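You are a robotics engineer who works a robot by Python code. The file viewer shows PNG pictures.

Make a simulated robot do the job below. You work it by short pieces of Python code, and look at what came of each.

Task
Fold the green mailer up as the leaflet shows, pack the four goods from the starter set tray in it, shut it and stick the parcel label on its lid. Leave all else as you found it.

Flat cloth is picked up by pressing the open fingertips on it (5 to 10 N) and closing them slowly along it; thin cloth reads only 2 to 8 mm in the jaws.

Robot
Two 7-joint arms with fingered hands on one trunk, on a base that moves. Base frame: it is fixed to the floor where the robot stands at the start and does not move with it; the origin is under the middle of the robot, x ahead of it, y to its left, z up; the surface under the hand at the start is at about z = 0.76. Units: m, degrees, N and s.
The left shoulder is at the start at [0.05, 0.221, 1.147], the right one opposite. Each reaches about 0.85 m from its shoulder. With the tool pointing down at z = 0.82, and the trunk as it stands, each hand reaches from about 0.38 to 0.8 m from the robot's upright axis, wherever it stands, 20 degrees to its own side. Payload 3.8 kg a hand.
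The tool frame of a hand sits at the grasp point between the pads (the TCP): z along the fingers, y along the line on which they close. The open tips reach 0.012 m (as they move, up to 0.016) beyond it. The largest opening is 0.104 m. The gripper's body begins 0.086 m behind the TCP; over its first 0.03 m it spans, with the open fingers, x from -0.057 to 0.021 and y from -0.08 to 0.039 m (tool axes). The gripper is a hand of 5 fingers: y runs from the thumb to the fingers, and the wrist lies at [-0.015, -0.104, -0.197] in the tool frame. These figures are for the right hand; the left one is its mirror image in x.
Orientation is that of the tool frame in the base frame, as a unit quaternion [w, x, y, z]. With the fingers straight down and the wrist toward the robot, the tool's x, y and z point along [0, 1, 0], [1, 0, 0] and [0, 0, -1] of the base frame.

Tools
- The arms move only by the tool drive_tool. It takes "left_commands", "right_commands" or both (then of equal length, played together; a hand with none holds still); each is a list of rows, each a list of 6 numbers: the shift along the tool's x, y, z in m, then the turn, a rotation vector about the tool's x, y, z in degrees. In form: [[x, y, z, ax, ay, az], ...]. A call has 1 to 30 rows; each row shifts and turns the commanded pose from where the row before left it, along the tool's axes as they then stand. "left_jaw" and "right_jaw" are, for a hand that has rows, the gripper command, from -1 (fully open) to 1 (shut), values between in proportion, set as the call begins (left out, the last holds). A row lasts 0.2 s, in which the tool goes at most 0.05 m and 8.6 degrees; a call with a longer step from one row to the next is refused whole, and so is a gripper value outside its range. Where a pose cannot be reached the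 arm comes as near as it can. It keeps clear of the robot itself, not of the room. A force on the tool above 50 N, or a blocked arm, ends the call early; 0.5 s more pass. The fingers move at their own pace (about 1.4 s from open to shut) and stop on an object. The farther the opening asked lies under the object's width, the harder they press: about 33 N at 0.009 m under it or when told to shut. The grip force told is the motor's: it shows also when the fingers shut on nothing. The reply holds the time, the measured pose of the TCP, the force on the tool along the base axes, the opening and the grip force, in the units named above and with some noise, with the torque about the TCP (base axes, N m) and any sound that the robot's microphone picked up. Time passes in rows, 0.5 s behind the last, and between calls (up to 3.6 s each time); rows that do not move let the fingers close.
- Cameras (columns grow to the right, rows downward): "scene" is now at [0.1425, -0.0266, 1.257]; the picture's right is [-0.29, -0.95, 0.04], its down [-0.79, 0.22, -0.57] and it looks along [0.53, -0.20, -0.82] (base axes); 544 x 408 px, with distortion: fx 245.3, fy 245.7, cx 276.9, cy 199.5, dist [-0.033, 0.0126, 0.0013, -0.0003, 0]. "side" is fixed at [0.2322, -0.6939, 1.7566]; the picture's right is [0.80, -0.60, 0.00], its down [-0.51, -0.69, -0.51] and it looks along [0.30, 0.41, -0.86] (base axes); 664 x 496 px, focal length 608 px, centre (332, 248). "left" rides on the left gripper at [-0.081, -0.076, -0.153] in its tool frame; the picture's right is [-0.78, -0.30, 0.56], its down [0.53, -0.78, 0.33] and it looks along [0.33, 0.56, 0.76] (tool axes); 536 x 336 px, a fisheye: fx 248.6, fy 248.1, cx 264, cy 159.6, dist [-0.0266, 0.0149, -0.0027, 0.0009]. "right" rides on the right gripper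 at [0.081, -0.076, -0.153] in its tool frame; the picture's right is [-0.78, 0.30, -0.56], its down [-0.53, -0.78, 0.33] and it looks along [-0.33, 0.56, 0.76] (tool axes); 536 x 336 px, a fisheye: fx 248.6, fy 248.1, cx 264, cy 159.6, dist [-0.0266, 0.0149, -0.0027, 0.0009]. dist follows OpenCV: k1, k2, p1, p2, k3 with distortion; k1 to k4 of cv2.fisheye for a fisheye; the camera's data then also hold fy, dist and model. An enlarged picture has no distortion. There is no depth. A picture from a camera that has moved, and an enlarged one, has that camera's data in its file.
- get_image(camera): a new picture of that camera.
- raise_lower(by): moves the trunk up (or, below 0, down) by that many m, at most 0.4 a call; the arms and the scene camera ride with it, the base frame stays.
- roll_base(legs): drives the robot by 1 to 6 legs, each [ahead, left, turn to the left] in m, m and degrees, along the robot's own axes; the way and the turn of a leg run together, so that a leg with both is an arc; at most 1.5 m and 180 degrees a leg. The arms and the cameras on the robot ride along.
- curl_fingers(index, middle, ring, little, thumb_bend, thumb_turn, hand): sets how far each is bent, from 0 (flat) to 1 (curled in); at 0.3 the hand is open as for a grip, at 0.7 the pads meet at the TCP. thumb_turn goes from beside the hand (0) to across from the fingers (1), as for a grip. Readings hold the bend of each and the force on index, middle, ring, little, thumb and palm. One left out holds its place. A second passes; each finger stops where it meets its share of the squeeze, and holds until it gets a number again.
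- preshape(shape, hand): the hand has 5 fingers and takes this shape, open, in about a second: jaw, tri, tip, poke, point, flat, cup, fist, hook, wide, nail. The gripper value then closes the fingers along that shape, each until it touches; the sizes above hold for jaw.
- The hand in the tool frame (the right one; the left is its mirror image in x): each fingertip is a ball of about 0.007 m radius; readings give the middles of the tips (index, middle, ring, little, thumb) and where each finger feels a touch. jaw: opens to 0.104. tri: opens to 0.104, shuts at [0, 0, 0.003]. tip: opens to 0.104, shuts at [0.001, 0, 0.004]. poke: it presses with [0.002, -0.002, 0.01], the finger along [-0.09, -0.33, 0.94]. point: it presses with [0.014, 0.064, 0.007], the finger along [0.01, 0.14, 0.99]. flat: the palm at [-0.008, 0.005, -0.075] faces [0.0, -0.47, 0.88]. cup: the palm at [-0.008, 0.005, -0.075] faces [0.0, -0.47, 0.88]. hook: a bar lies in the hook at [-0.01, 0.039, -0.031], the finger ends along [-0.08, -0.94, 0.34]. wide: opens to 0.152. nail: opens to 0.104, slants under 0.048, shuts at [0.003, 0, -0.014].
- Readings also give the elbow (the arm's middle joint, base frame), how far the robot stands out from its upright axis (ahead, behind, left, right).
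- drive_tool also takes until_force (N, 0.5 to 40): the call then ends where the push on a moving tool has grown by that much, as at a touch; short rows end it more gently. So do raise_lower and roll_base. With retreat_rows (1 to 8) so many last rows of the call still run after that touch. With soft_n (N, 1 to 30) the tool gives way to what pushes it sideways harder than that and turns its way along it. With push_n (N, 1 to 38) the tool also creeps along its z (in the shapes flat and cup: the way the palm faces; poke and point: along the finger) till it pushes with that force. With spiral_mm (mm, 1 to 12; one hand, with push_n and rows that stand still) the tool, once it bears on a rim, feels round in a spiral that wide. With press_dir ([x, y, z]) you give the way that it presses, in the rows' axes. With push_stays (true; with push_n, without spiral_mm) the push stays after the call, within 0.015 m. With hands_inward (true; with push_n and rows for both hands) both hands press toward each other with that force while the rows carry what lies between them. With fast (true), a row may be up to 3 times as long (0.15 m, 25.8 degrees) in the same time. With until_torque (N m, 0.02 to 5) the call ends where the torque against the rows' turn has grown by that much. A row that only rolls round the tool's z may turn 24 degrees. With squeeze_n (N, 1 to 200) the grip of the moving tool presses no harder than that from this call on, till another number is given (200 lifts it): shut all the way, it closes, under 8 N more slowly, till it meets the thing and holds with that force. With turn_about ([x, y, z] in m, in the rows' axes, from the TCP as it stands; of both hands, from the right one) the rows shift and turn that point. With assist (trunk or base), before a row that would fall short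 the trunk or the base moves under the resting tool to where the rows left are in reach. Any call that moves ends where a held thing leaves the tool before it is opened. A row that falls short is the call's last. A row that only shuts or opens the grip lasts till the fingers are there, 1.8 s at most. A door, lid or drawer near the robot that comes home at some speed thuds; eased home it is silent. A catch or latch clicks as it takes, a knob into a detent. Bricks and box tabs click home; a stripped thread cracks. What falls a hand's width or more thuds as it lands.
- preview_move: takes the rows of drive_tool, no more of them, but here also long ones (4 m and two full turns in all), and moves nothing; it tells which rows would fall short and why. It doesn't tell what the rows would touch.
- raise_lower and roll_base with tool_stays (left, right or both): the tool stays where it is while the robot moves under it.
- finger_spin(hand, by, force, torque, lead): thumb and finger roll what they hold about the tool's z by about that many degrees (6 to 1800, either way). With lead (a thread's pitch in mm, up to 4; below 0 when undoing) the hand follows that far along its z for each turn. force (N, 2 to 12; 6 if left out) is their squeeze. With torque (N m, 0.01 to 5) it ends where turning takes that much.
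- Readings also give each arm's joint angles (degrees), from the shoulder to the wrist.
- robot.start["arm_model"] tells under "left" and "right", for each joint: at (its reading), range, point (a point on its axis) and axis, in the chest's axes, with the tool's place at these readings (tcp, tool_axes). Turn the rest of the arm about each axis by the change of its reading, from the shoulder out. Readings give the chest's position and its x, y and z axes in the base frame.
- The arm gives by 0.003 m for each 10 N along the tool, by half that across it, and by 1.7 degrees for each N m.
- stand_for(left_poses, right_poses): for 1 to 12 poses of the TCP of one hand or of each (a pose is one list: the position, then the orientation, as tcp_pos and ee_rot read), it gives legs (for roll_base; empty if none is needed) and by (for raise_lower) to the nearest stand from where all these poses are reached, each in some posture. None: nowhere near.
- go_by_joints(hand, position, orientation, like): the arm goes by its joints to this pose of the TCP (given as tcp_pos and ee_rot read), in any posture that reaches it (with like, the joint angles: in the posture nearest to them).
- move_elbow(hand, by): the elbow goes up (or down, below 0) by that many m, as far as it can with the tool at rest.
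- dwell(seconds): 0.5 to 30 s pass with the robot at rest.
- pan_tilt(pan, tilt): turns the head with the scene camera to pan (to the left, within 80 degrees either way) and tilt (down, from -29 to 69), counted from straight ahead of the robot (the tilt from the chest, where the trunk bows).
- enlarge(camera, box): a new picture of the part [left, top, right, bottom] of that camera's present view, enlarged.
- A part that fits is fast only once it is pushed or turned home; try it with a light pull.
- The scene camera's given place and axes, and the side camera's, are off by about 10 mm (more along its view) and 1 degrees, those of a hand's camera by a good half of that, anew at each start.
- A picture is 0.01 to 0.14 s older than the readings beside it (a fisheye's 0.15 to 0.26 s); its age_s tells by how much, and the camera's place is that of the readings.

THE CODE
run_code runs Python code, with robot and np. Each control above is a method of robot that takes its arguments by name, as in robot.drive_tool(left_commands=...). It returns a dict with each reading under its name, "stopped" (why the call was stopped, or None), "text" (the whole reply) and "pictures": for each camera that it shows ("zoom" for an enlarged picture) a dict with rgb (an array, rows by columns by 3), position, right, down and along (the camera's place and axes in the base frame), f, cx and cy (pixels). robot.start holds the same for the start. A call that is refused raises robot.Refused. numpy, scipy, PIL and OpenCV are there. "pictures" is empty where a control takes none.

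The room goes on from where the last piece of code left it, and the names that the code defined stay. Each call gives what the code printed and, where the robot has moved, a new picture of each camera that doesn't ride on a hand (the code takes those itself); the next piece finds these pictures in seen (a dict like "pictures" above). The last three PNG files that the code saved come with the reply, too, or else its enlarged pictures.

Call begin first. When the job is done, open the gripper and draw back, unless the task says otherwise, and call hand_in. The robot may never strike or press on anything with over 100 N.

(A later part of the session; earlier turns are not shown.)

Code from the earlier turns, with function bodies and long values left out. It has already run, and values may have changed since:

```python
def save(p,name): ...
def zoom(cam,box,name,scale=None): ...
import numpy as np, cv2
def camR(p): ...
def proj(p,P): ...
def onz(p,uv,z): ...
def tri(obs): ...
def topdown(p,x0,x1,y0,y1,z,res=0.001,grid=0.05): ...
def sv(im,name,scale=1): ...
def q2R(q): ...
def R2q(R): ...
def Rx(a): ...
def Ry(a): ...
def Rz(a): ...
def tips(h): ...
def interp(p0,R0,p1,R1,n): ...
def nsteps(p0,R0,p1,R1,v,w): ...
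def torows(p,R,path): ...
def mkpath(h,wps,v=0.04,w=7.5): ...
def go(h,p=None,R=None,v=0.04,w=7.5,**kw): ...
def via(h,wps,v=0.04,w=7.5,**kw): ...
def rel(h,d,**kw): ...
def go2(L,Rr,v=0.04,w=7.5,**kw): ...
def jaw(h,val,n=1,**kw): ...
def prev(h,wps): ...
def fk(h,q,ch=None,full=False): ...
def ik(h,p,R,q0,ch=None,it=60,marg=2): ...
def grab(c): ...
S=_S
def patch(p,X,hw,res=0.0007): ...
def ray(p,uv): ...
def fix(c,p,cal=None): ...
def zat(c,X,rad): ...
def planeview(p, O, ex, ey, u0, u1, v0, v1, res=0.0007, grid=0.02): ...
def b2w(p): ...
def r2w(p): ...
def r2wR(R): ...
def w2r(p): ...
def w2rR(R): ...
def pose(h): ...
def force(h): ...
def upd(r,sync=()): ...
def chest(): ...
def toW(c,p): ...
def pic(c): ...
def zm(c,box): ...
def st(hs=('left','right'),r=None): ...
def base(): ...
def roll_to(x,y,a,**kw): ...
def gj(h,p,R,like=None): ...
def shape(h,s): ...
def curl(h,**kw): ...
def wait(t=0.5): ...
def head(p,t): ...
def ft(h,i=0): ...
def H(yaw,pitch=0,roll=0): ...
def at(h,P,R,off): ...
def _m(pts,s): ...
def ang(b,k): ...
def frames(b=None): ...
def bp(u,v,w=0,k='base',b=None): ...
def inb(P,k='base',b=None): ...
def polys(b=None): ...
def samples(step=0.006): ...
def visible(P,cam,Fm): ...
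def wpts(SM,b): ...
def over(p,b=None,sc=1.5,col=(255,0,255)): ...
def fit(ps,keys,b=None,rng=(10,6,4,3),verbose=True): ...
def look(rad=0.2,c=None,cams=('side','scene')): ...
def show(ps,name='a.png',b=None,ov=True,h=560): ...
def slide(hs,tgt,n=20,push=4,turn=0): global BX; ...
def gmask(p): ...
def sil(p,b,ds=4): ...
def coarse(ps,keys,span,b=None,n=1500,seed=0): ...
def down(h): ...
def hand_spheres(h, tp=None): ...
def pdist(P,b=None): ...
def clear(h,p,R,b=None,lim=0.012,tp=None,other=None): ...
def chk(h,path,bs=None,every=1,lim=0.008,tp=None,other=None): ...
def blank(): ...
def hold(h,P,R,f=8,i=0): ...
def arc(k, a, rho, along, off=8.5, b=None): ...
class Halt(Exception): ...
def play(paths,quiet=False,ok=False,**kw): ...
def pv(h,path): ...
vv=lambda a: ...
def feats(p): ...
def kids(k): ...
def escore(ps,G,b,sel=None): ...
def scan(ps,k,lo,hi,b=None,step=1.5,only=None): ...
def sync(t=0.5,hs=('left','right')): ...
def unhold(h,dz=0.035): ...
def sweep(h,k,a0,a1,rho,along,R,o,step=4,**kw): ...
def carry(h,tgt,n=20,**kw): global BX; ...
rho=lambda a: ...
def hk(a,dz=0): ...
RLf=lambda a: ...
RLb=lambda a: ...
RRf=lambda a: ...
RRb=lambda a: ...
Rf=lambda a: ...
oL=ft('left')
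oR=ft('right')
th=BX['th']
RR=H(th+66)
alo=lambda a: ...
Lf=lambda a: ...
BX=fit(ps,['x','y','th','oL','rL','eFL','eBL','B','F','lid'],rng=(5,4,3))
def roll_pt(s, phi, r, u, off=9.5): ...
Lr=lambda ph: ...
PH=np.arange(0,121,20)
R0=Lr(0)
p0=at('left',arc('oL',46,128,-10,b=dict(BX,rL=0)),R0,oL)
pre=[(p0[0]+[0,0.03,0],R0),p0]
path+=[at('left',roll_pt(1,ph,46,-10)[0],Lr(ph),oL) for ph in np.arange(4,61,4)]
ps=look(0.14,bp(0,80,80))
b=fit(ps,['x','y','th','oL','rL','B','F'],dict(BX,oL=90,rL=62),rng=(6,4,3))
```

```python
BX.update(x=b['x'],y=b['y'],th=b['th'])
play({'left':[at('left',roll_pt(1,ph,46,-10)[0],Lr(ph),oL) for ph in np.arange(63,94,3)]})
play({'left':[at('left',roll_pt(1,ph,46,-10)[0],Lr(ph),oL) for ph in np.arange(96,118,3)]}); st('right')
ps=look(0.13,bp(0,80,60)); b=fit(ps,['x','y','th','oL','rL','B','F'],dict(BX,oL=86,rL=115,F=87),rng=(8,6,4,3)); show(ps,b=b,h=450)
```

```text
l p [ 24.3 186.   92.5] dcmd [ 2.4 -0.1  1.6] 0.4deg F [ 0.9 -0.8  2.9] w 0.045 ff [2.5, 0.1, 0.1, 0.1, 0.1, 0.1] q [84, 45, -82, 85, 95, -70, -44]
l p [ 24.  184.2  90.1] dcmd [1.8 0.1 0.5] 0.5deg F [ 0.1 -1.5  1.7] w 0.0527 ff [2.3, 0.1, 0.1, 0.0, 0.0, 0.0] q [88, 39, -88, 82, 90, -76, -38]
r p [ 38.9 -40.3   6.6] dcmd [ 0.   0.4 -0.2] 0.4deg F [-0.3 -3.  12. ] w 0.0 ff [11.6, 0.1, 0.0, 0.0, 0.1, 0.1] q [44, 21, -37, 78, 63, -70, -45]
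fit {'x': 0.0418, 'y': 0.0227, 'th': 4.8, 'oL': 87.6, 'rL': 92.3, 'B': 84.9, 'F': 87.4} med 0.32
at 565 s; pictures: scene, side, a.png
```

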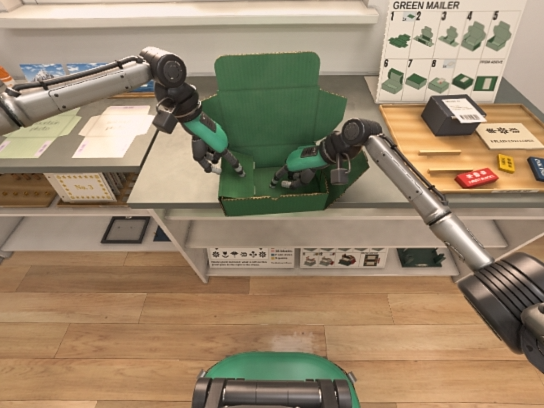

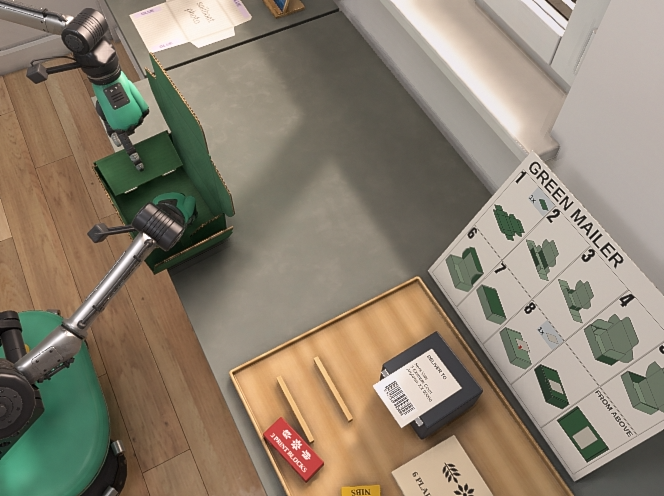

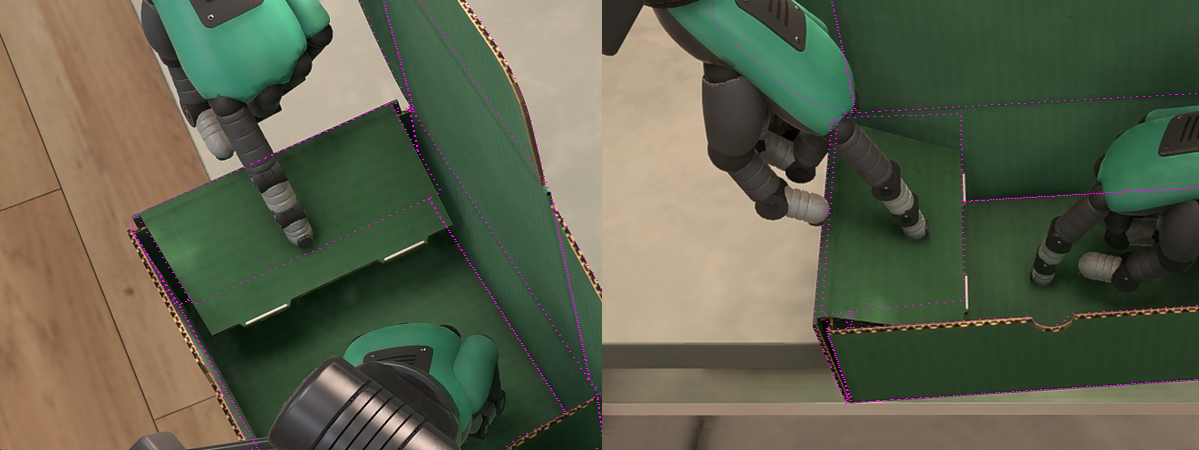

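```python
Lr=lambda ph: H(th-86,np.interp(ph,[0,40,90,120,135],[-10,-5,14,28,36]))
play({'left':[at('left',roll_pt(1,ph,46,-10)[0],Lr(ph),oL) for ph in np.arange(119,132,2)]})
ps=look(0.11,bp(0,80,60)); p1=ps[1]
play({'left':[at('left',roll_pt(1,ph,48,-10)[0],Lr(ph),oL) for ph in np.arange(126,9,-6)]})
rel('left',[0,0.02,0.04],v=0.01); rel('left',[0,0.03,0.03],v=0.02,quiet=True); wait(0.5)
ps=look(0.13,bp(0,110,80)); show([p1]+ps,ov=False,h=330)
def tabs(p,n=2):
    im=p['rgb'].astype(int); m=((im.min(-1)>135)&(im[...,0]-im[...,2]<70)).astype(np.uint8)
    k,lab,stt,cen=cv2.connectedComponentsWithStats(m); return [(np.round(cen[i]),stt[i,4]) for i in range(1,k) if 15<stt[i,4]<600]
b=coarse(ps,['oL','rL'],[8,15],dict(BX,oL=58,rL=70,F=88),n=200); b=fit(ps,['oL','rL'],b,rng=(6,4,3)); sv(np.hstack([over(p,b,0.8)[:326] for p in ps]),'b.png')
```

```text
l p [ 22.5 184.7  91.6] dcmd [ 0.1 -0.   1.3] 0.1deg F [-0.3 -1.9  0.6] w 0.0541 ff [1.9, 0.0, 0.0, 0.0, 0.0, 0.1] q [90, 34, -90, 80, 86, -81, -35]
l p [ 21.4 230.   95.1] dcmd [2.4 2.  0.6] 0.1deg F [-0.6 -0.7  0.1] w 0.0507 ff [0.0, 0.1, 0.0, 0.0, 0.0, 0.1] q [71, 57, -71, 83, 118, -63, -69]
l p [ 21.6 249.2 136.2] dcmd [2.6 1.2 1.7] 0.1deg F [0.3 0.1 0.2] w 0.0507 ff [0.1, 0.1, 0.0, 0.0, 0.1, 0.1] q [74, 60, -68, 84, 119, -68, -68]
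fit {'oL': 59.6, 'rL': 83.4} med 0.60
at 575 s; pictures: scene, side, a.png, b.png
```

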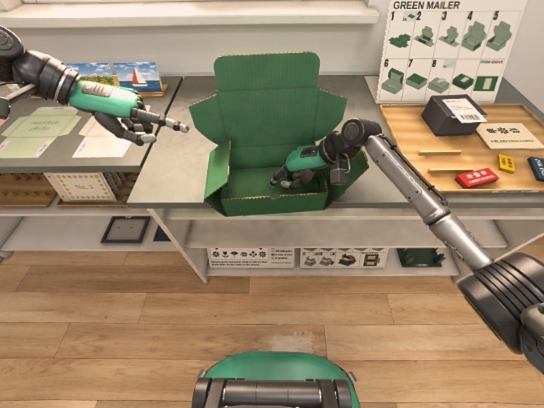

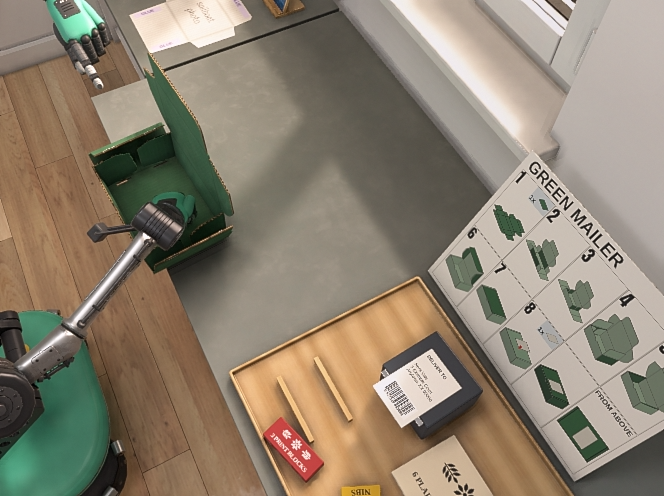

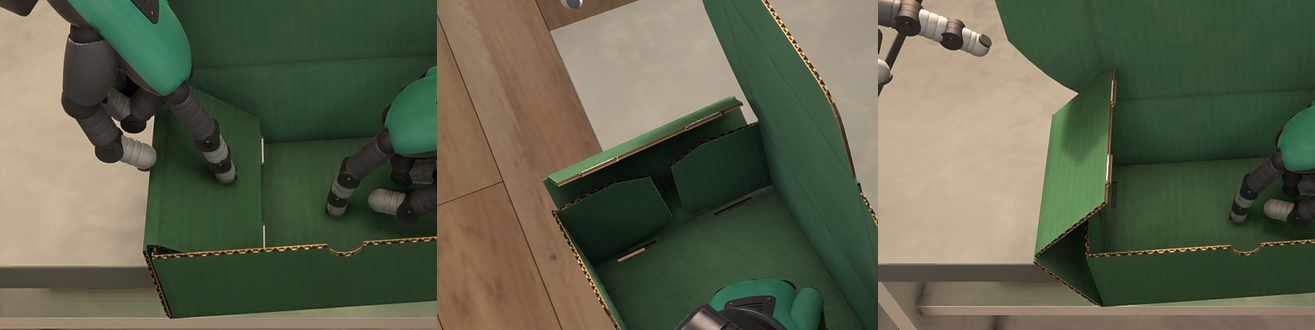

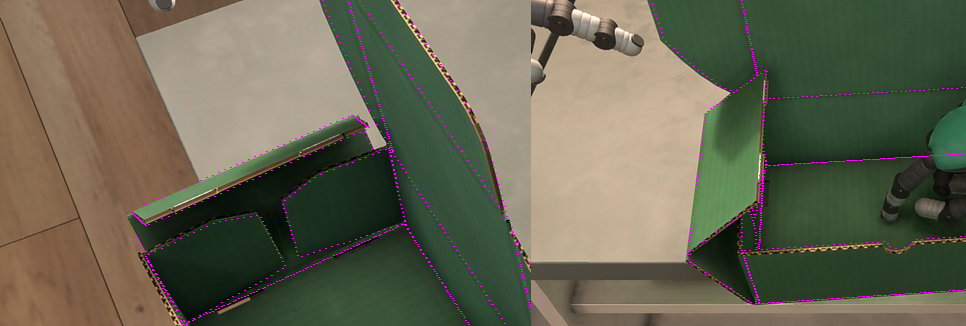

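```python
BX=b
rel('left',[0,0.03,0.02],quiet=True); shape('left','jaw')
JT={}
for j in (1,0.8,0.6,0.4,0.2,0.0,-0.3,-0.6,-1):
    jaw('left',j,n=3,quiet=True); JT[j]=np.array(S['r']['left_fingertips']); print(j,JT[j][[0,1,2,3,4]][:,1:].round(4).tolist())
sync(0.5,('left',))
def jt(h,j):
    ks=sorted(JT); A=np.array([JT[k] for k in ks]); o=np.array([[np.interp(j,ks,A[:,i,c]) for c in range(3)] for i in range(5)])
    return o if h=='left' else o*[-1,1,1]
def thumb_at(h,v,w,pitch,j,u=-8):
    s=1 if h=='left' else -1
    return at(h,bp(u,s*v,w),H(BX['th']-s*90,pitch),jt(h,j)[4])
plan=[(185,95,-35,-1,60,83),(168,48,-35,-1,60,83),(156,48,-35,-1,60,83),(143,57,-35,-1,75,83),(127,60,-35,-1,90,83),(127,62,-35,0.1,90,83),(127,62,-19,0.1,90,90),(127,58,0,0.1,90,120),(127,45,0,0.1,90,132),(127,42,0,0.6,90,160),(126,38,0,0.9,90,178)]
for v,w,pt,j,a,r_ in plan:
    p,R=thumb_at('left',v,w,pt,j); q,e=ik('left',p,R,S['r']['left_joint angles'])
    print((v,w,pt,j),inb(p+R@jt('left',j)[1]),clear('left',p,R,dict(BX,oL=a,rL=r_),0.008,jt('left',j)),round(e,4),np.round(q))
```

```text
1 [[0.0042, 0.0037], [0.0023, 0.0027], [0.004, -0.0001], [0.0414, -0.0121], [-0.0002, 0.0015]]
0.8 [[0.0113, 0.0041], [0.0125, 0.0047], [0.0129, 0.0005], [0.015, -0.0121], [-0.0125, 0.0029]]
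0.6 [[0.0173, 0.0041], [0.0167, 0.0041], [0.0179, 0.0005], [0.0199, -0.0113], [-0.0176, 0.0028]]
0.4 [[0.0226, 0.0035], [0.0226, 0.0043], [0.0234, 0.0], [0.0244, -0.0111], [-0.0228, 0.0024]]
0.2 [[0.0281, 0.0041], [0.0284, 0.0039], [0.0281, 0.0011], [0.0297, -0.0122], [-0.0293, 0.003]]
0.0 [[0.0332, 0.0045], [0.0333, 0.0039], [0.0331, 0.0], [0.0345, -0.0113], [-0.0338, 0.0025]]
-0.3 [[0.0417, 0.0044], [0.0405, 0.0042], [0.0414, 0.0004], [0.0427, -0.013], [-0.042, 0.0038]]
-0.6 [[0.0495, 0.0046], [0.0494, 0.0039], [0.0489, 0.0], [0.0463, -0.0131], [-0.0502, 0.0033]]
-1 [[0.0579, 0.0029], [0.0585, 0.004], [0.06, -0.0005], [0.0561, -0.0197], [-0.06, 0.0019]]
(185, 95, -35, -1) [  2.8  86.7 161.2] {} 0.0001 [ 63.  52. -63.  78. 143. -63. -88.]
(168, 48, -35, -1) [  2.8  69.7 114.2] {'oL:thumb': 7, 'sL:thumb': 7, 'iL:f0': 8} 0.0 [ 59.  47. -64.  73. 142. -61. -93.]
(156, 48, -35, -1) [  2.8  57.7 114.2] {'oL:thumb': -5, 'sL:thumb': -5, 'iL:thumb': 1} 0.0 [ 60.  46. -64.  73. 141. -60. -92.]
(143, 57, -35, -1) [  2.8  44.7 123.2] {'oL:thumb': 0, 'sL:thumb': 0, 'iL:thumb': 5} 0.0 [ 60.  46. -64.  75. 140. -58. -90.]
(127, 60, -35, -1) [  2.8  28.7 126.2] {'eFL:thumb': -3, 'oL:thumb': 0, 'sL:thumb': 4} 0.0 [ 61.  44. -65.  76. 139. -57. -88.]
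(127, 62, -35, 0.1) [ 2.7 75.2 96.8] {'eFL:thumb': -3, 'oL:thumb': 0, 'sL:thumb': 7, 'iL:f0': 3, 'iL:f2': 6, 'iL:f1': 3} 0.0 [ 59.  46. -64.  74. 141. -59. -92.]
(127, 62, -19, 0.1) [ 2.7 67.6 81.2] {'eFL:thumb': -3, 'oL:thumb': 0, 'sL:thumb': 4, 'iL:f0': -8, 'iL:f2': -4, 'iL:f3': 8, 'iL:f1': -8} 0.0001 [ 67.  45. -71.  79. 124. -56. -74.]
(127, 58, 0, 0.1) [ 2.7 64.6 56.8] {'eFL:thumb': -3, 'oL:thumb': -1, 'sL:thumb': -1, 'iL:f0': -4, 'iL:thumb': 6, 'iL:f2': -1, 'iL:f1': -4} 0.0 [ 76.  40. -79.  81. 104. -60. -55.]
(127, 45, 0, 0.1) [ 2.7 64.6 43.8] {'eFL:thumb': -4, 'eBL:thumb': 8, 'oL:thumb': -2, 'sL:thumb': -2, 'iL:f0': -3, 'iL:thumb': 4, 'iL:f2': 0, 'iL:f1': -2} 0.0 [ 75.  40. -79.  80. 104. -59. -56.]
(127, 42, 0, 0.6) [ 2.8 92.7 40.7] {'eFL:thumb': -3, 'eBL:thumb': 8, 'oL:thumb': 0, 'sL:thumb': 3, 'iL:f0': -2, 'iL:f2': -1, 'iL:f3': 5, 'iL:f1': -3} 0.0002 [ 74.  42. -79.  80. 104. -59. -58.]
(126, 38, 0, 0.9) [  1.8 112.3  36.5] {'eFL:f0': 0, 'eFL:thumb': -4, 'eFL:f1': 3, 'eBL:f1': 2, 'eBL:thumb': 7, 'eBL:f2': 1, 'oL:f0': -2, 'oL:thumb': -1, 'oL:f2': -1, 'oL:f1': -2, 'sL:thumb': 7, 'iL:f0': -6, 'iL:thumb': 7, 'iL:f2': -7, 'iL:f1': -6} 0.0002 [ 74.  43. -79.  80. 105. -59. -60.]
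at 596 s; pictures: scene, side
```

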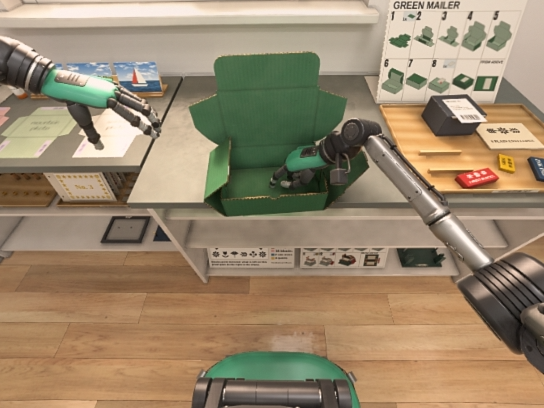

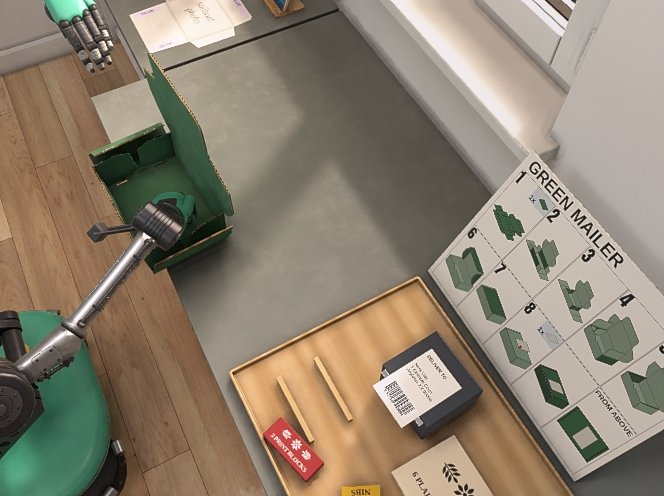

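```python
h='left'
via(h,[thumb_at(h,195,125,-35,-1),thumb_at(h,185,85,-35,-1),thumb_at(h,172,48,-35,-1)],v=0.015,w=6,quiet=True)
via(h,[thumb_at(h,158,48,-35,-1),thumb_at(h,143,56,-35,-1),thumb_at(h,128,59,-35,-1)],v=0.005)
def jstep(h,v,w,pt,j,n=3,**kw):
    p,R=thumb_at(h,v,w,pt,j); return play({h:interp(*S['cmd'][h],p,R,n)},**{h+'_jaw':j},**kw)
for j in (-0.65,-0.3,0.1): jstep(h,128,60,-35,j,n=2,quiet=True)
st(h)
path=[thumb_at(h,128,w,pt,0.1) for w,pt in zip(np.linspace(60,58,12),np.linspace(-35,0,12))]
play({h:path}); print(inb(tips(h)))
ps=look(0.11,bp(0,90,60)); show(ps,ov=False,h=420)
```

```text
l p [ 29.7 100.1  95.4] dcmd [ 1.8  0.4 -1.1] 0.4deg F [-0.9  0.9 -0.6] w 0.1021 ff [0.0, 0.1, 0.1, 0.0, 1.3, 0.0] q [61, 44, -64, 75, 139, -57, -89]
l p [ 27.8 125.3  81. ] dcmd [ 2.3  2.  -0.8] 0.4deg F [-0.1  1.1 -0.5] w 0.0741 ff [0.1, 0.3, 0.1, 0.0, 0.8, 0.0] q [60, 45, -64, 72, 141, -60, -93]
l p [ 27.2 116.6  62. ] dcmd [ 1.1  0.5 -0.2] 0.4deg F [-0.8  2.4  2.7] w 0.0452 ff [0.1, 1.2, 0.0, 0.1, 2.0, 0.1] q [81, 41, -86, 81, 108, -57, -56]
[[-12.4  64.4  56.3]
 [  4.2  68.7  58. ]
 [ 19.8  71.3  60.6]
 [ 36.1  70.6  72.9]
 [ -7.9 127.5  57.2]]
at 608 s; pictures: scene, side, a.png
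```

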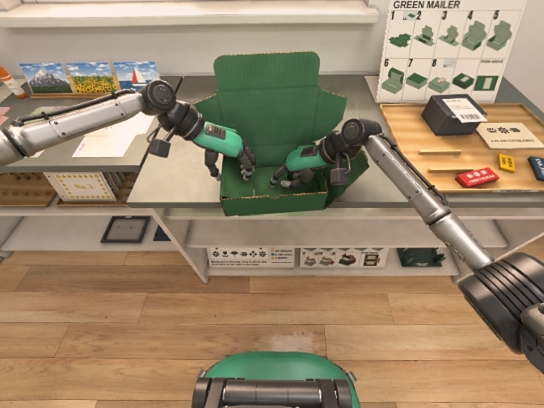

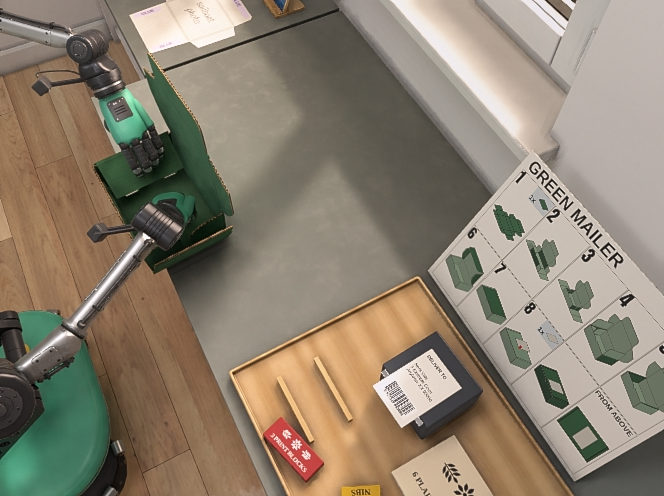

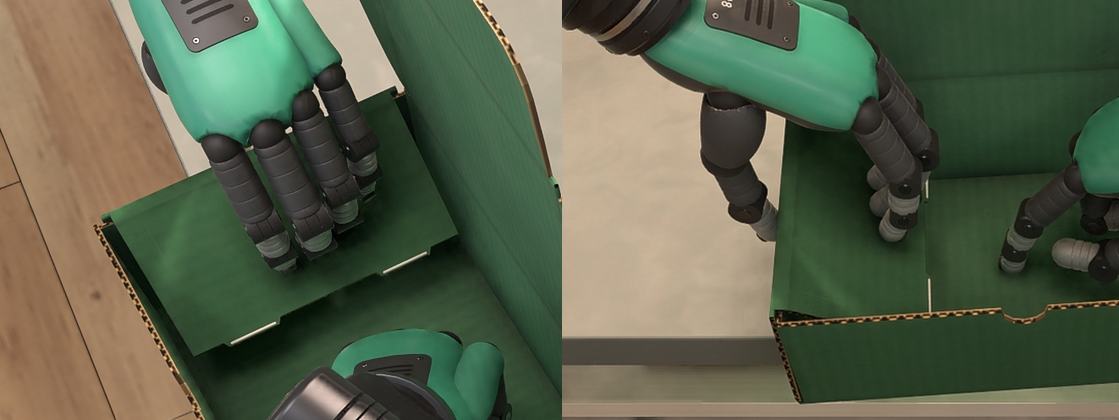

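```python
via(h,[thumb_at(h,128,46,0,0.1)],v=0.003)
for j,w in ((0.3,43),(0.5,40),(0.65,38)):
    jstep(h,128,w,0,j,n=3); print(inb(tips(h))[[0,1,4]].tolist())
ps=look(0.11,bp(0,90,50)); show(ps,ov=False,h=420)
```

```text
l p [ 27.9 116.   52.4] dcmd [ 1.8 -0.1  2.1] 0.3deg F [-0.3  1.2  3.2] w 0.0452 ff [0.1, 2.1, 0.0, 0.1, 1.8, 0.0] q [80, 41, -86, 80, 108, -56, -57]
l p [ 28.3 124.   48.1] dcmd [2.7 2.4 0.9] 0.3deg F [-0.7  2.   4.1] w 0.036 ff [0.2, 2.5, 0.0, 0.0, 5.0, 0.0] q [79, 41, -85, 80, 108, -56, -58]
[[-12.1, 78.2, 43.2], [5.5, 78.5, 42.9], [-5.9, 128.4, 43.5]]
l p [ 27.1 131.   47.1] dcmd [2.  3.6 3. ] 0.5deg F [-0.9  4.2  4.1] w 0.0246 ff [0.4, 1.8, 0.4, 0.1, 6.9, 0.1] q [79, 42, -85, 80, 109, -56, -59]
[[-12.5, 94.1, 42.7], [5.0, 94.7, 42.3], [-5.8, 127.4, 43.1]]
l p [ 28.2 131.5  45.1] dcmd [3.7 0.3 2.8] 0.4deg F [-0.2 -0.2  4.8] w 0.0204 ff [5.6, 7.3, 3.3, 0.0, 16.3, 0.0] q [78, 42, -85, 80, 109, -56, -60]
[[-11.3, 95.6, 41.2], [5.3, 96.0, 39.7], [-5.3, 126.3, 40.7]]
at 613 s; pictures: scene, side, a.png
```

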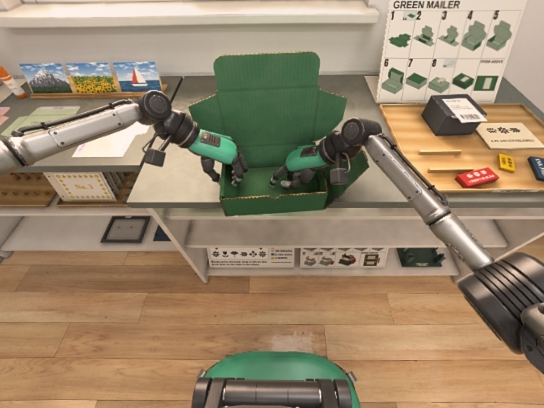

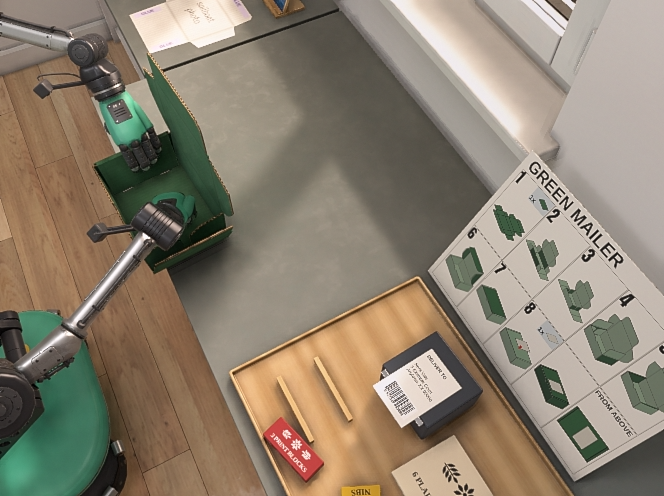

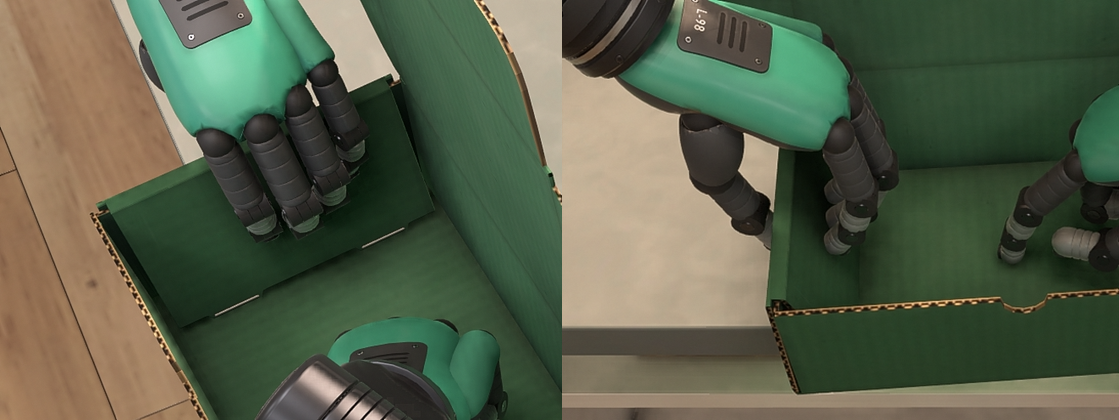

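```python
rel(h,[0,0.002,0.004],v=0.002)
r=jaw(h,1,n=6); print(inb(tips(h))[[0,1,4]].tolist(),r['left_gripper_force'])
ps=look(0.11,bp(0,90,50)); show(ps,ov=False,h=420)
```

```text
l p [ 27.  132.3  47.3] dcmd [ 2.4 -0.9  1. ] 0.4deg F [ 1.5 -1.9  1. ] w 0.0191 ff [2.7, 5.8, 1.6, 0.1, 8.3, 0.1] q [78, 43, -85, 80, 109, -57, -60]
l p [ 27.1 132.4  46.4] dcmd [ 2.6 -0.8  0.1] 0.4deg F [ 2.8 -1.6 -0.1] w 0.0153 ff [12.9, 11.9, 3.3, 0.1, 27.0, 0.0] q [78, 43, -84, 80, 109, -57, -60]
[[-12.6, 97.8, 42.2], [4.3, 97.0, 41.0], [-6.2, 125.5, 42.0]] 33.3
at 616 s; pictures: scene, side, a.png
```

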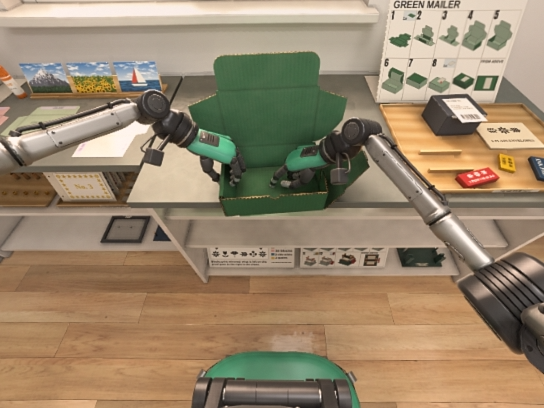

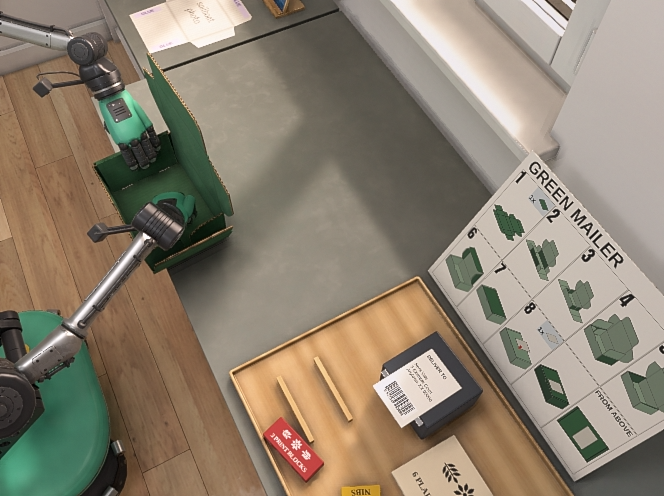

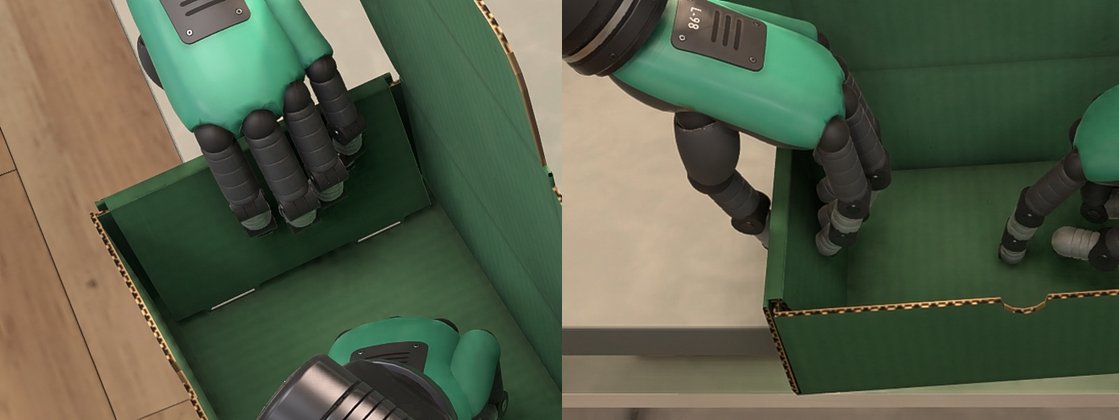

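```python
p=ps[0]; print(inb(onz(p,np.array([[232,302],[378,232]])*496/420,0.003)))
jaw(h,0.4,n=3); 
rel(h,[0,-0.003,-0.022],v=0.004); print(inb(tips(h))[[0,1,4]].tolist())
r=jaw(h,1,n=7); print(inb(tips(h))[[0,1,4]].tolist(),r['left_gripper_force'])
ps=look(0.11,bp(0,90,50)); show(ps,ov=False,h=420)
```

```text
[[-40.9  93.1   1.5]
 [ 41.   94.7   1.5]]
l p [ 25.9 133.9  45.6] dcmd [ 1.3  0.7 -0.7] 0.3deg F [-0.   0.1 -0.1] w 0.0322 ff [0.0, 0.1, 0.0, 0.0, 0.0, 0.0] q [78, 43, -85, 80, 109, -57, -60]
  !! ['heard: click, click']
l p [ 26.9 129.7  23.8] dcmd [ 2.3 -0.5 -0.5] 0.3deg F [ 0.3 -0.7 -0.4] w 0.0323 ff [0.1, 0.0, 0.0, 0.0, 0.1, 0.1] q [77, 41, -86, 78, 110, -54, -62]
[[-12.3, 86.9, 18.6], [5.0, 87.1, 19.2], [-6.7, 133.9, 19.3]]
l p [ 27.  131.2  23.5] dcmd [ 2.5  1.  -0.8] 0.3deg F [0.4 1.9 0.8] w 0.0011 ff [15.2, 7.4, 5.0, 2.0, 31.5, 0.1] q [77, 41, -86, 77, 110, -55, -62]
[[-10.7, 108.0, 18.9], [4.7, 107.0, 19.6], [-6.5, 125.3, 20.4]] 33.1
at 625 s; pictures: scene, side, a.png
```

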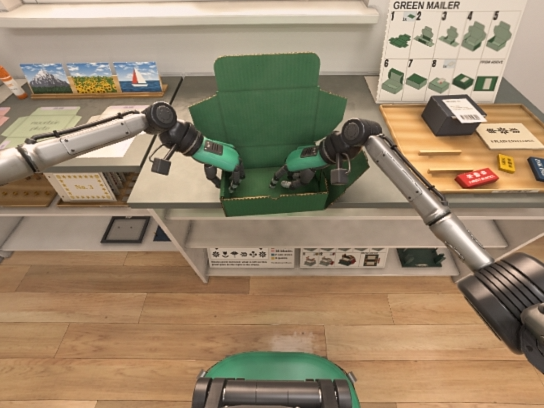

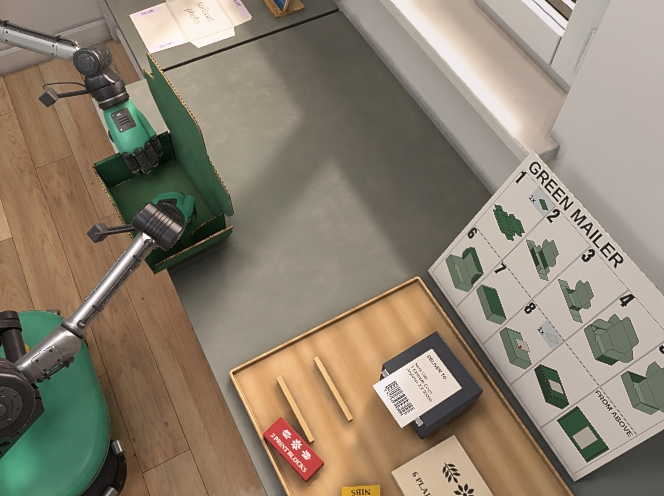

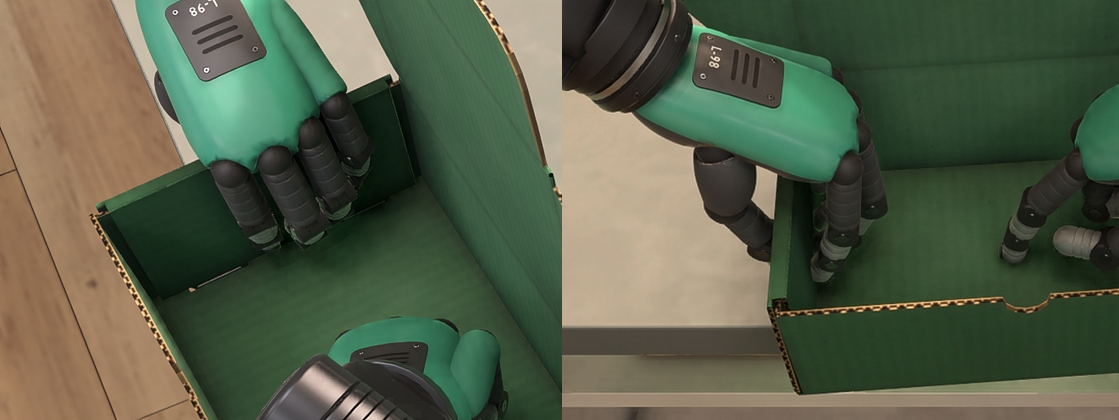

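```python
jaw(h,0.3,n=3,quiet=True); rel(h,[0,0,0.10],v=0.02); go(h,S['cmd'][h][0]+[-0.02,0.06,0.03],H(-70),quiet=True)
unhold('right',0.03); rel('right',[0,0,0.16],quiet=True); go('right',[-0.02,-0.30,0.2],H(75),quiet=True)
shape('left','point'); curl('right',index=0.0); sync()
BX.update(oL=90.,rL=180.,eFL=90.,eBL=90.,F=88.)
ps=look(0.17,bp(0,-20,50)); BX=fit(ps,['x','y','th','oR','rR','B','F','lid','eFR','eBR'],rng=(5,4,3)); show(ps,h=450)
```

```text
l p [ 25.2 131.1 124.6] dcmd [0.7 0.9 0.3] 0.4deg F [-1.1 -0.2 -0.3] w 0.0347 ff [0.1, 0.0, 0.0, 0.0, 0.1, 0.1] q [86, 45, -83, 85, 110, -62, -53]
fit {'x': 0.0414, 'y': 0.0209, 'th': 4.9, 'oR': 64.4, 'rR': -4.4, 'B': 86.3, 'F': 88.0, 'lid': 2.2, 'eFR': 87.6, 'eBR': 87.5} med 0.56
at 637 s; pictures: scene, side, a.png
```

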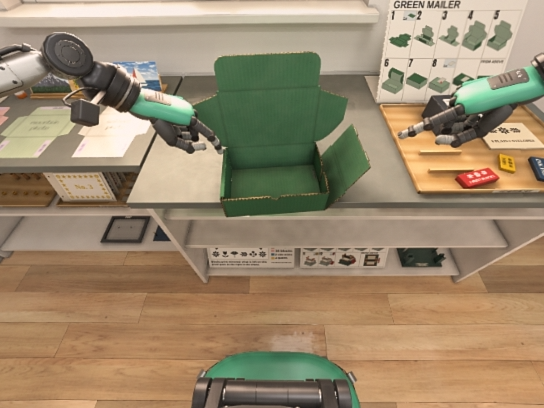

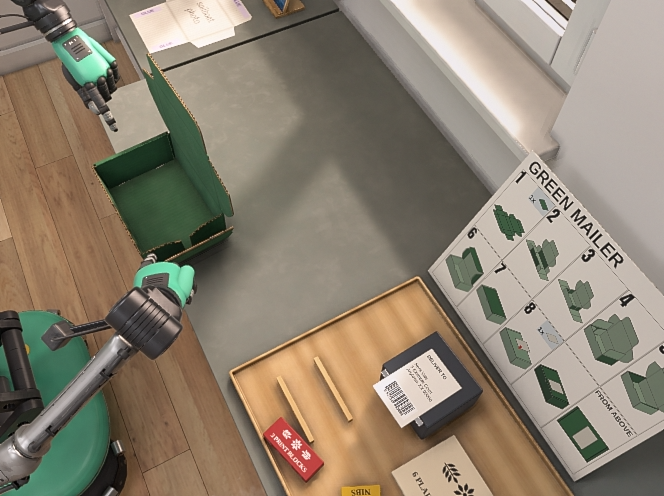

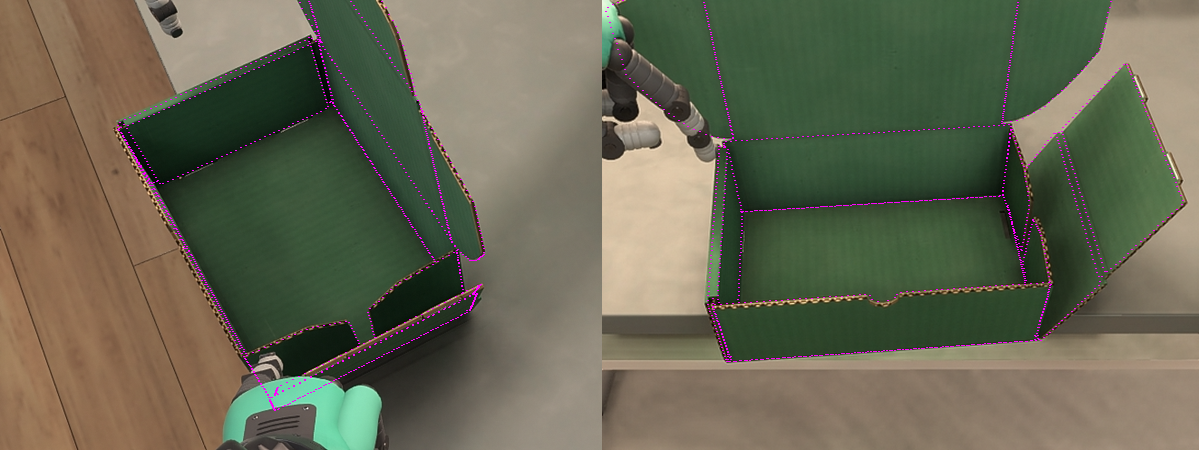

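```python
go('left',[0.0,0.2,0.17],H(-66),quiet=True); go('right',[-0.06,-0.33,0.2],H(80),quiet=True)
roll_to(-0.45,0.0,0.0); head(0,50)
oL=ft('left'); oR=ft('right'); BX.update(rR=0.)
ps=look(0.17,bp(0,-20,50)); BX=fit(ps,['x','y','th','oR'],rng=(4,3)); th=BX['th']
RL=H(th-72); chk('left',[at('left',bp(3,0,8),RL,oL)],lim=0.012)
go('left',*at('left',bp(3,0,150),RL,oL),quiet=True); go('left',*at('left',bp(3,0,30),RL,oL),quiet=True); hold('left',bp(3,0,0),RL,f=12)
Rr=lambda ph: H(th+86,np.interp(ph,[0,40,90,120,135],[-10,-5,14,28,36]))
R0=Rr(0); p0=at('right',arc('oR',52,128,-10),R0,oR)
pre=[(p0[0]+[0,-0.04,0.06],R0),(p0[0]+[0,-0.03,0],R0),p0]; chk('right',mkpath('right',pre,v=0.02),every=3)
path=[at('right',arc('oR',a,128,-10,off=9.5),R0,oR) for a in np.arange(54,91,3)]
path+=[at('right',roll_pt(-1,ph,46,-10)[0],Rr(ph),oR) for ph in np.arange(4,61,4)]
pv('right',pre+path[::4]+[at('right',roll_pt(-1,ph,46,-10)[0],Rr(ph),oR) for ph in (90,130)])
via('right',pre,v=0.025,quiet=True)
play({'right':path}); st('left')
ps=look(0.13,bp(0,-80,80)); b=fit(ps,['x','y','th','oR','rR','B','F'],dict(BX,oR=90,rR=60),rng=(6,4,3)); show(ps,b=b,h=400)
```

```text
base [-0.452  -0.0022  0.    ] None
fit {'x': 0.0411, 'y': 0.0209, 'th': 5.0, 'oR': 64.4} med 0.52
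0 {'base:f0': 0, 'sL:thumb': 10, 'iL:thumb': 10, 'table:f0': 2}  
l p [31.7 82.4  5.6] dcmd [0. 0. 0.] 0.0deg F [-1.6  4.8 11.9] w 0.0961 ff [11.7, 0.0, 0.0, 0.1, 0.1, 0.0] q [76, 49, -93, 99, 87, -36, -23]
0 {}  
3 {}  
6 {}  
9 {}  
11 {}  
right ['every row is in reach']
r p [  51.7 -155.5   95.5] dcmd [-0.5  0.3  1.1] 0.5deg F [ 0.9 -0.1  3.4] w 0.052 ff [2.5, 0.0, 0.0, 0.0, 0.0, 0.0] q [47, 33, -29, 90, 77, -93, -59]
l p [31.6 80.   5.8] dcmd [-0.1 -2.4  0.2] 0.2deg F [ 0.5  0.8 12.4] w 0.0 ff [12.1, 0.0, 0.0, 0.0, 0.0, 0.0] q [76, 49, -93, 99, 87, -36, -23]
fit {'x': 0.041, 'y': 0.0203, 'th': 5.0, 'oR': 89.3, 'rR': 58.8, 'B': 86.2, 'F': 88.1} med 0.55
at 656 s; pictures: scene, side, a.png
```

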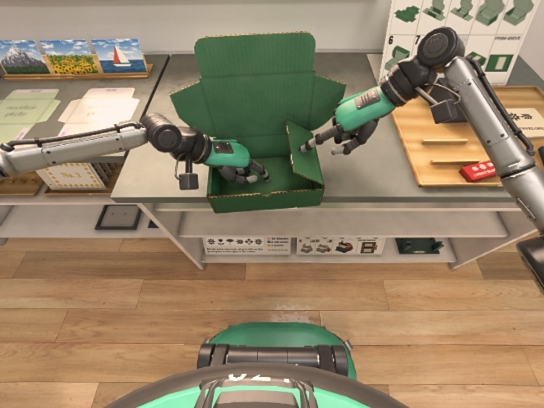

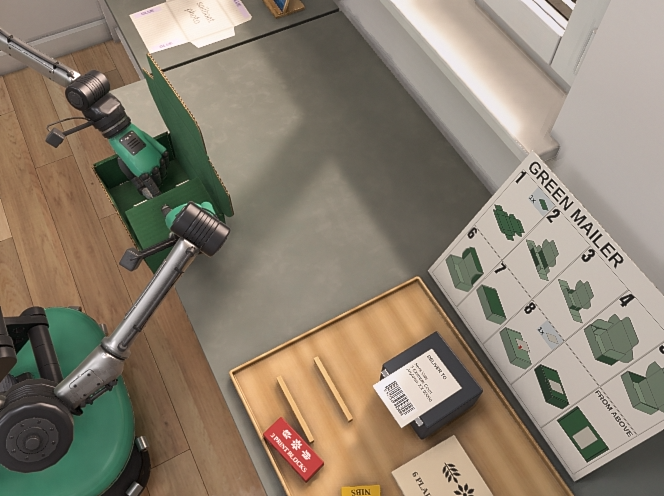

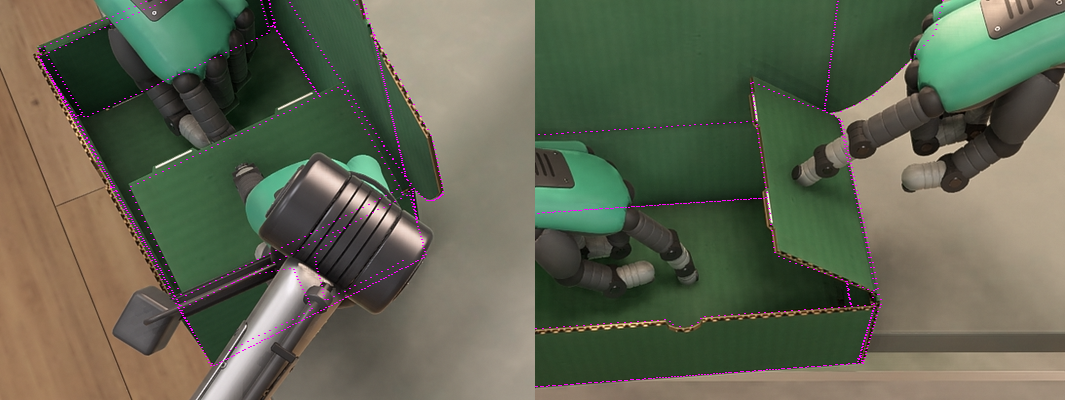

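```python
BX.update(x=b['x'],y=b['y'],th=b['th'])
play({'right':[at('right',roll_pt(-1,ph,46,-10)[0],Rr(ph),oR) for ph in np.arange(63,100,3)]})
play({'right':[at('right',roll_pt(-1,ph,46,-10)[0],Rr(ph),oR) for ph in np.arange(102,132,2.5)]})
p1=look(0.11,bp(0,-80,60),cams=('scene',))[0]
play({'right':[at('right',roll_pt(-1,ph,48,-10)[0],Rr(ph),oR) for ph in np.arange(126,9,-6)]},quiet=True)
rel('right',[0,-0.02,0.04],v=0.01,quiet=True); rel('right',[0,-0.05,0.05],v=0.02,quiet=True)
shape('right','jaw'); jaw('right',-1,n=2,squeeze_n=200,quiet=True); sync(0.5,('right',))
ps=look(0.13,bp(0,-110,80))
b=coarse(ps,['oR','rR'],[8,15],dict(BX,oR=63,rR=80),n=200); BX=fit(ps,['x','y','th','oR','rR'],b,rng=(6,4,3)); sv(np.hstack([p1['rgb'][:408],over(ps[1],BX,1)[:408]]),'a.png')
print(S['r']['right_fingertips'])
```

```text
r p [  49.8 -145.7   90.4] dcmd [-1.2 -1.  -0.3] 0.4deg F [-0.5 -1.1  1.5] w 0.0533 ff [1.6, 0.1, 0.0, 0.0, 0.0, 0.1] q [53, 30, -39, 91, 65, -98, -50]
r p [  50.7 -143.8   90.3] dcmd [-0.6  0.3  0.1] 0.5deg F [-1.5  1.1  1.3] w 0.0509 ff [2.9, 0.0, 0.0, 0.1, 0.0, 0.0] q [59, 26, -48, 89, 56, -105, -46]
fit {'x': 0.0412, 'y': 0.0195, 'th': 5.2, 'oR': 68.5, 'rR': 79.9} med 0.44
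[[0.0063, 0.0593, 0.0035], [-0.0115, 0.059, 0.0039], [-0.0269, 0.0603, -0.0004], [-0.0431, 0.0579, -0.0203], [0.0001, -0.0603, 0.0029]]
at 671 s; pictures: scene, side, a.png
```

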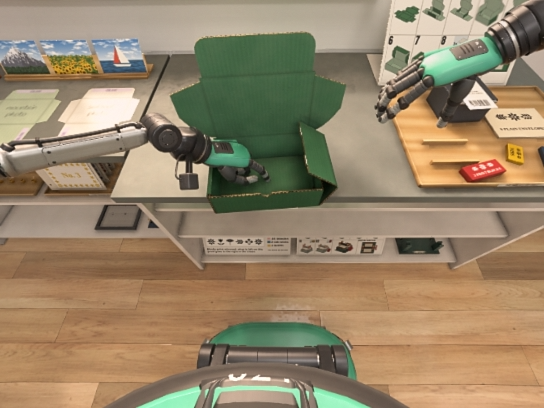

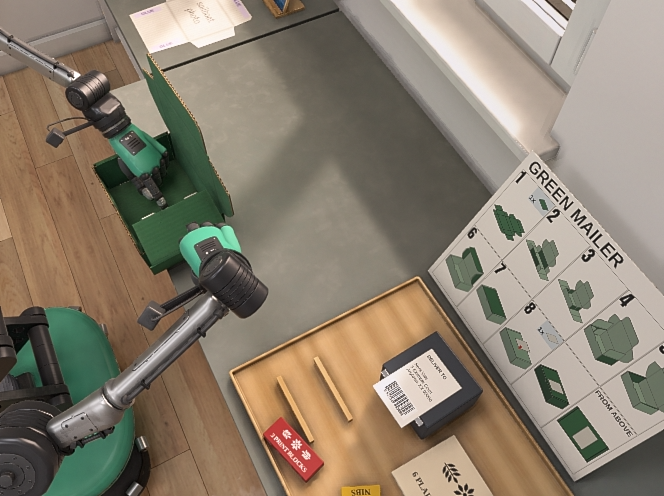

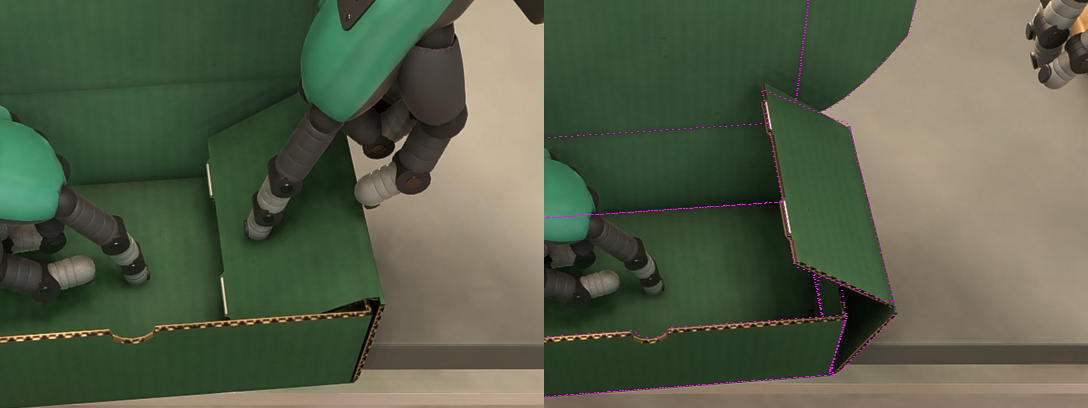

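```python
h='right'
pre=[thumb_at(h,190,130,-35,-1),thumb_at(h,180,85,-35,-1),thumb_at(h,165,50,-35,-1)]
pv(h,pre+[thumb_at(h,128,59,-35,-1),thumb_at(h,128,40,0,0.5)]); chk(h,pre)
via(h,pre,v=0.015,w=6,quiet=True)
via(h,[thumb_at(h,150,52,-35,-1),thumb_at(h,140,57,-35,-1),thumb_at(h,128,59,-35,-1)],v=0.005)
for j in (-0.65,-0.3,0.1): jstep(h,128,60,-35,j,n=2,quiet=True)
path=[thumb_at(h,128,w,pt,0.1) for w,pt in zip(np.linspace(60,58,12),np.linspace(-35,0,12))]
play({h:path}); print(inb(tips(h))[[0,1,4]].tolist())
via(h,[thumb_at(h,128,46,0,0.1)],v=0.003)
for j,w in ((0.3,42),(0.48,34),(0.52,28)):
    jstep(h,128,w,0,j,n=3); print(inb(tips(h))[[0,1,4]].tolist())
ps=look(0.11,bp(0,-90,50)); show(ps,ov=False,h=400)
```

```text
right ['every row is in reach']
0 {}  
1 {}  
2 {'iR:f0': 3, 'iR:f2': 6, 'iR:f1': 5}  
r p [ 41.4 -62.5  99.6] dcmd [ 0.9 -1.7  3.1] 0.1deg F [-0.2 -1.2 -0.8] w 0.104 ff [0.0, 0.1, 0.0, 0.0, 1.0, 0.0] q [37, 21, -18, 80, 98, -86, -76]
r p [ 43.8 -76.2  66. ] dcmd [2.2 1.1 3.8] 0.1deg F [-0.4 -0.5  1.7] w 0.0364 ff [0.0, 1.7, 0.0, 0.1, 0.6, 0.1] q [47, 25, -36, 88, 74, -88, -59]
[[-11.9, -73.8, 60.8], [4.7, -71.1, 60.5], [-6.2, -124.1, 61.8]]
r p [ 42.5 -76.7  54.4] dcmd [0.9 0.6 4.2] 0.1deg F [0.5 0.1 3.8] w 0.0364 ff [0.1, 0.3, 2.6, 0.1, 0.9, 0.0] q [46, 25, -36, 87, 74, -87, -60]
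r p [ 42.2 -80.6  49.5] dcmd [0.1 2.2 3.3] 0.1deg F [1.6 2.4 1.9] w 0.0374 ff [0.2, 2.1, 0.0, 0.0, 0.0, 0.0] q [46, 26, -36, 87, 74, -87, -61]
[[-14.3, -74.6, 44.4], [3.3, -73.4, 44.9], [-8.5, -126.8, 44.5]]
r p [ 42.8 -87.2  40.3] dcmd [0.3 0.9 2.2] 0.0deg F [0.  0.6 2.4] w 0.0307 ff [1.7, 0.8, 0.4, 0.1, 2.5, 0.1] q [45, 26, -36, 86, 74, -86, -62]
[[-13.4, -85.8, 35.7], [3.4, -84.1, 36.3], [-7.3, -125.5, 37.3]]
r p [ 43.5 -88.5  37.4] dcmd [1.  0.7 5.3] 0.0deg F [ 0.7 -0.3  5.2] w 0.0249 ff [2.1, 1.0, 0.0, 0.0, 2.6, 0.0] q [45, 26, -36, 85, 74, -86, -62]
[[-13.9, -88.8, 32.1], [3.8, -89.4, 32.0], [-7.7, -125.7, 33.8]]
at 688 s; pictures: scene, side, a.png
```

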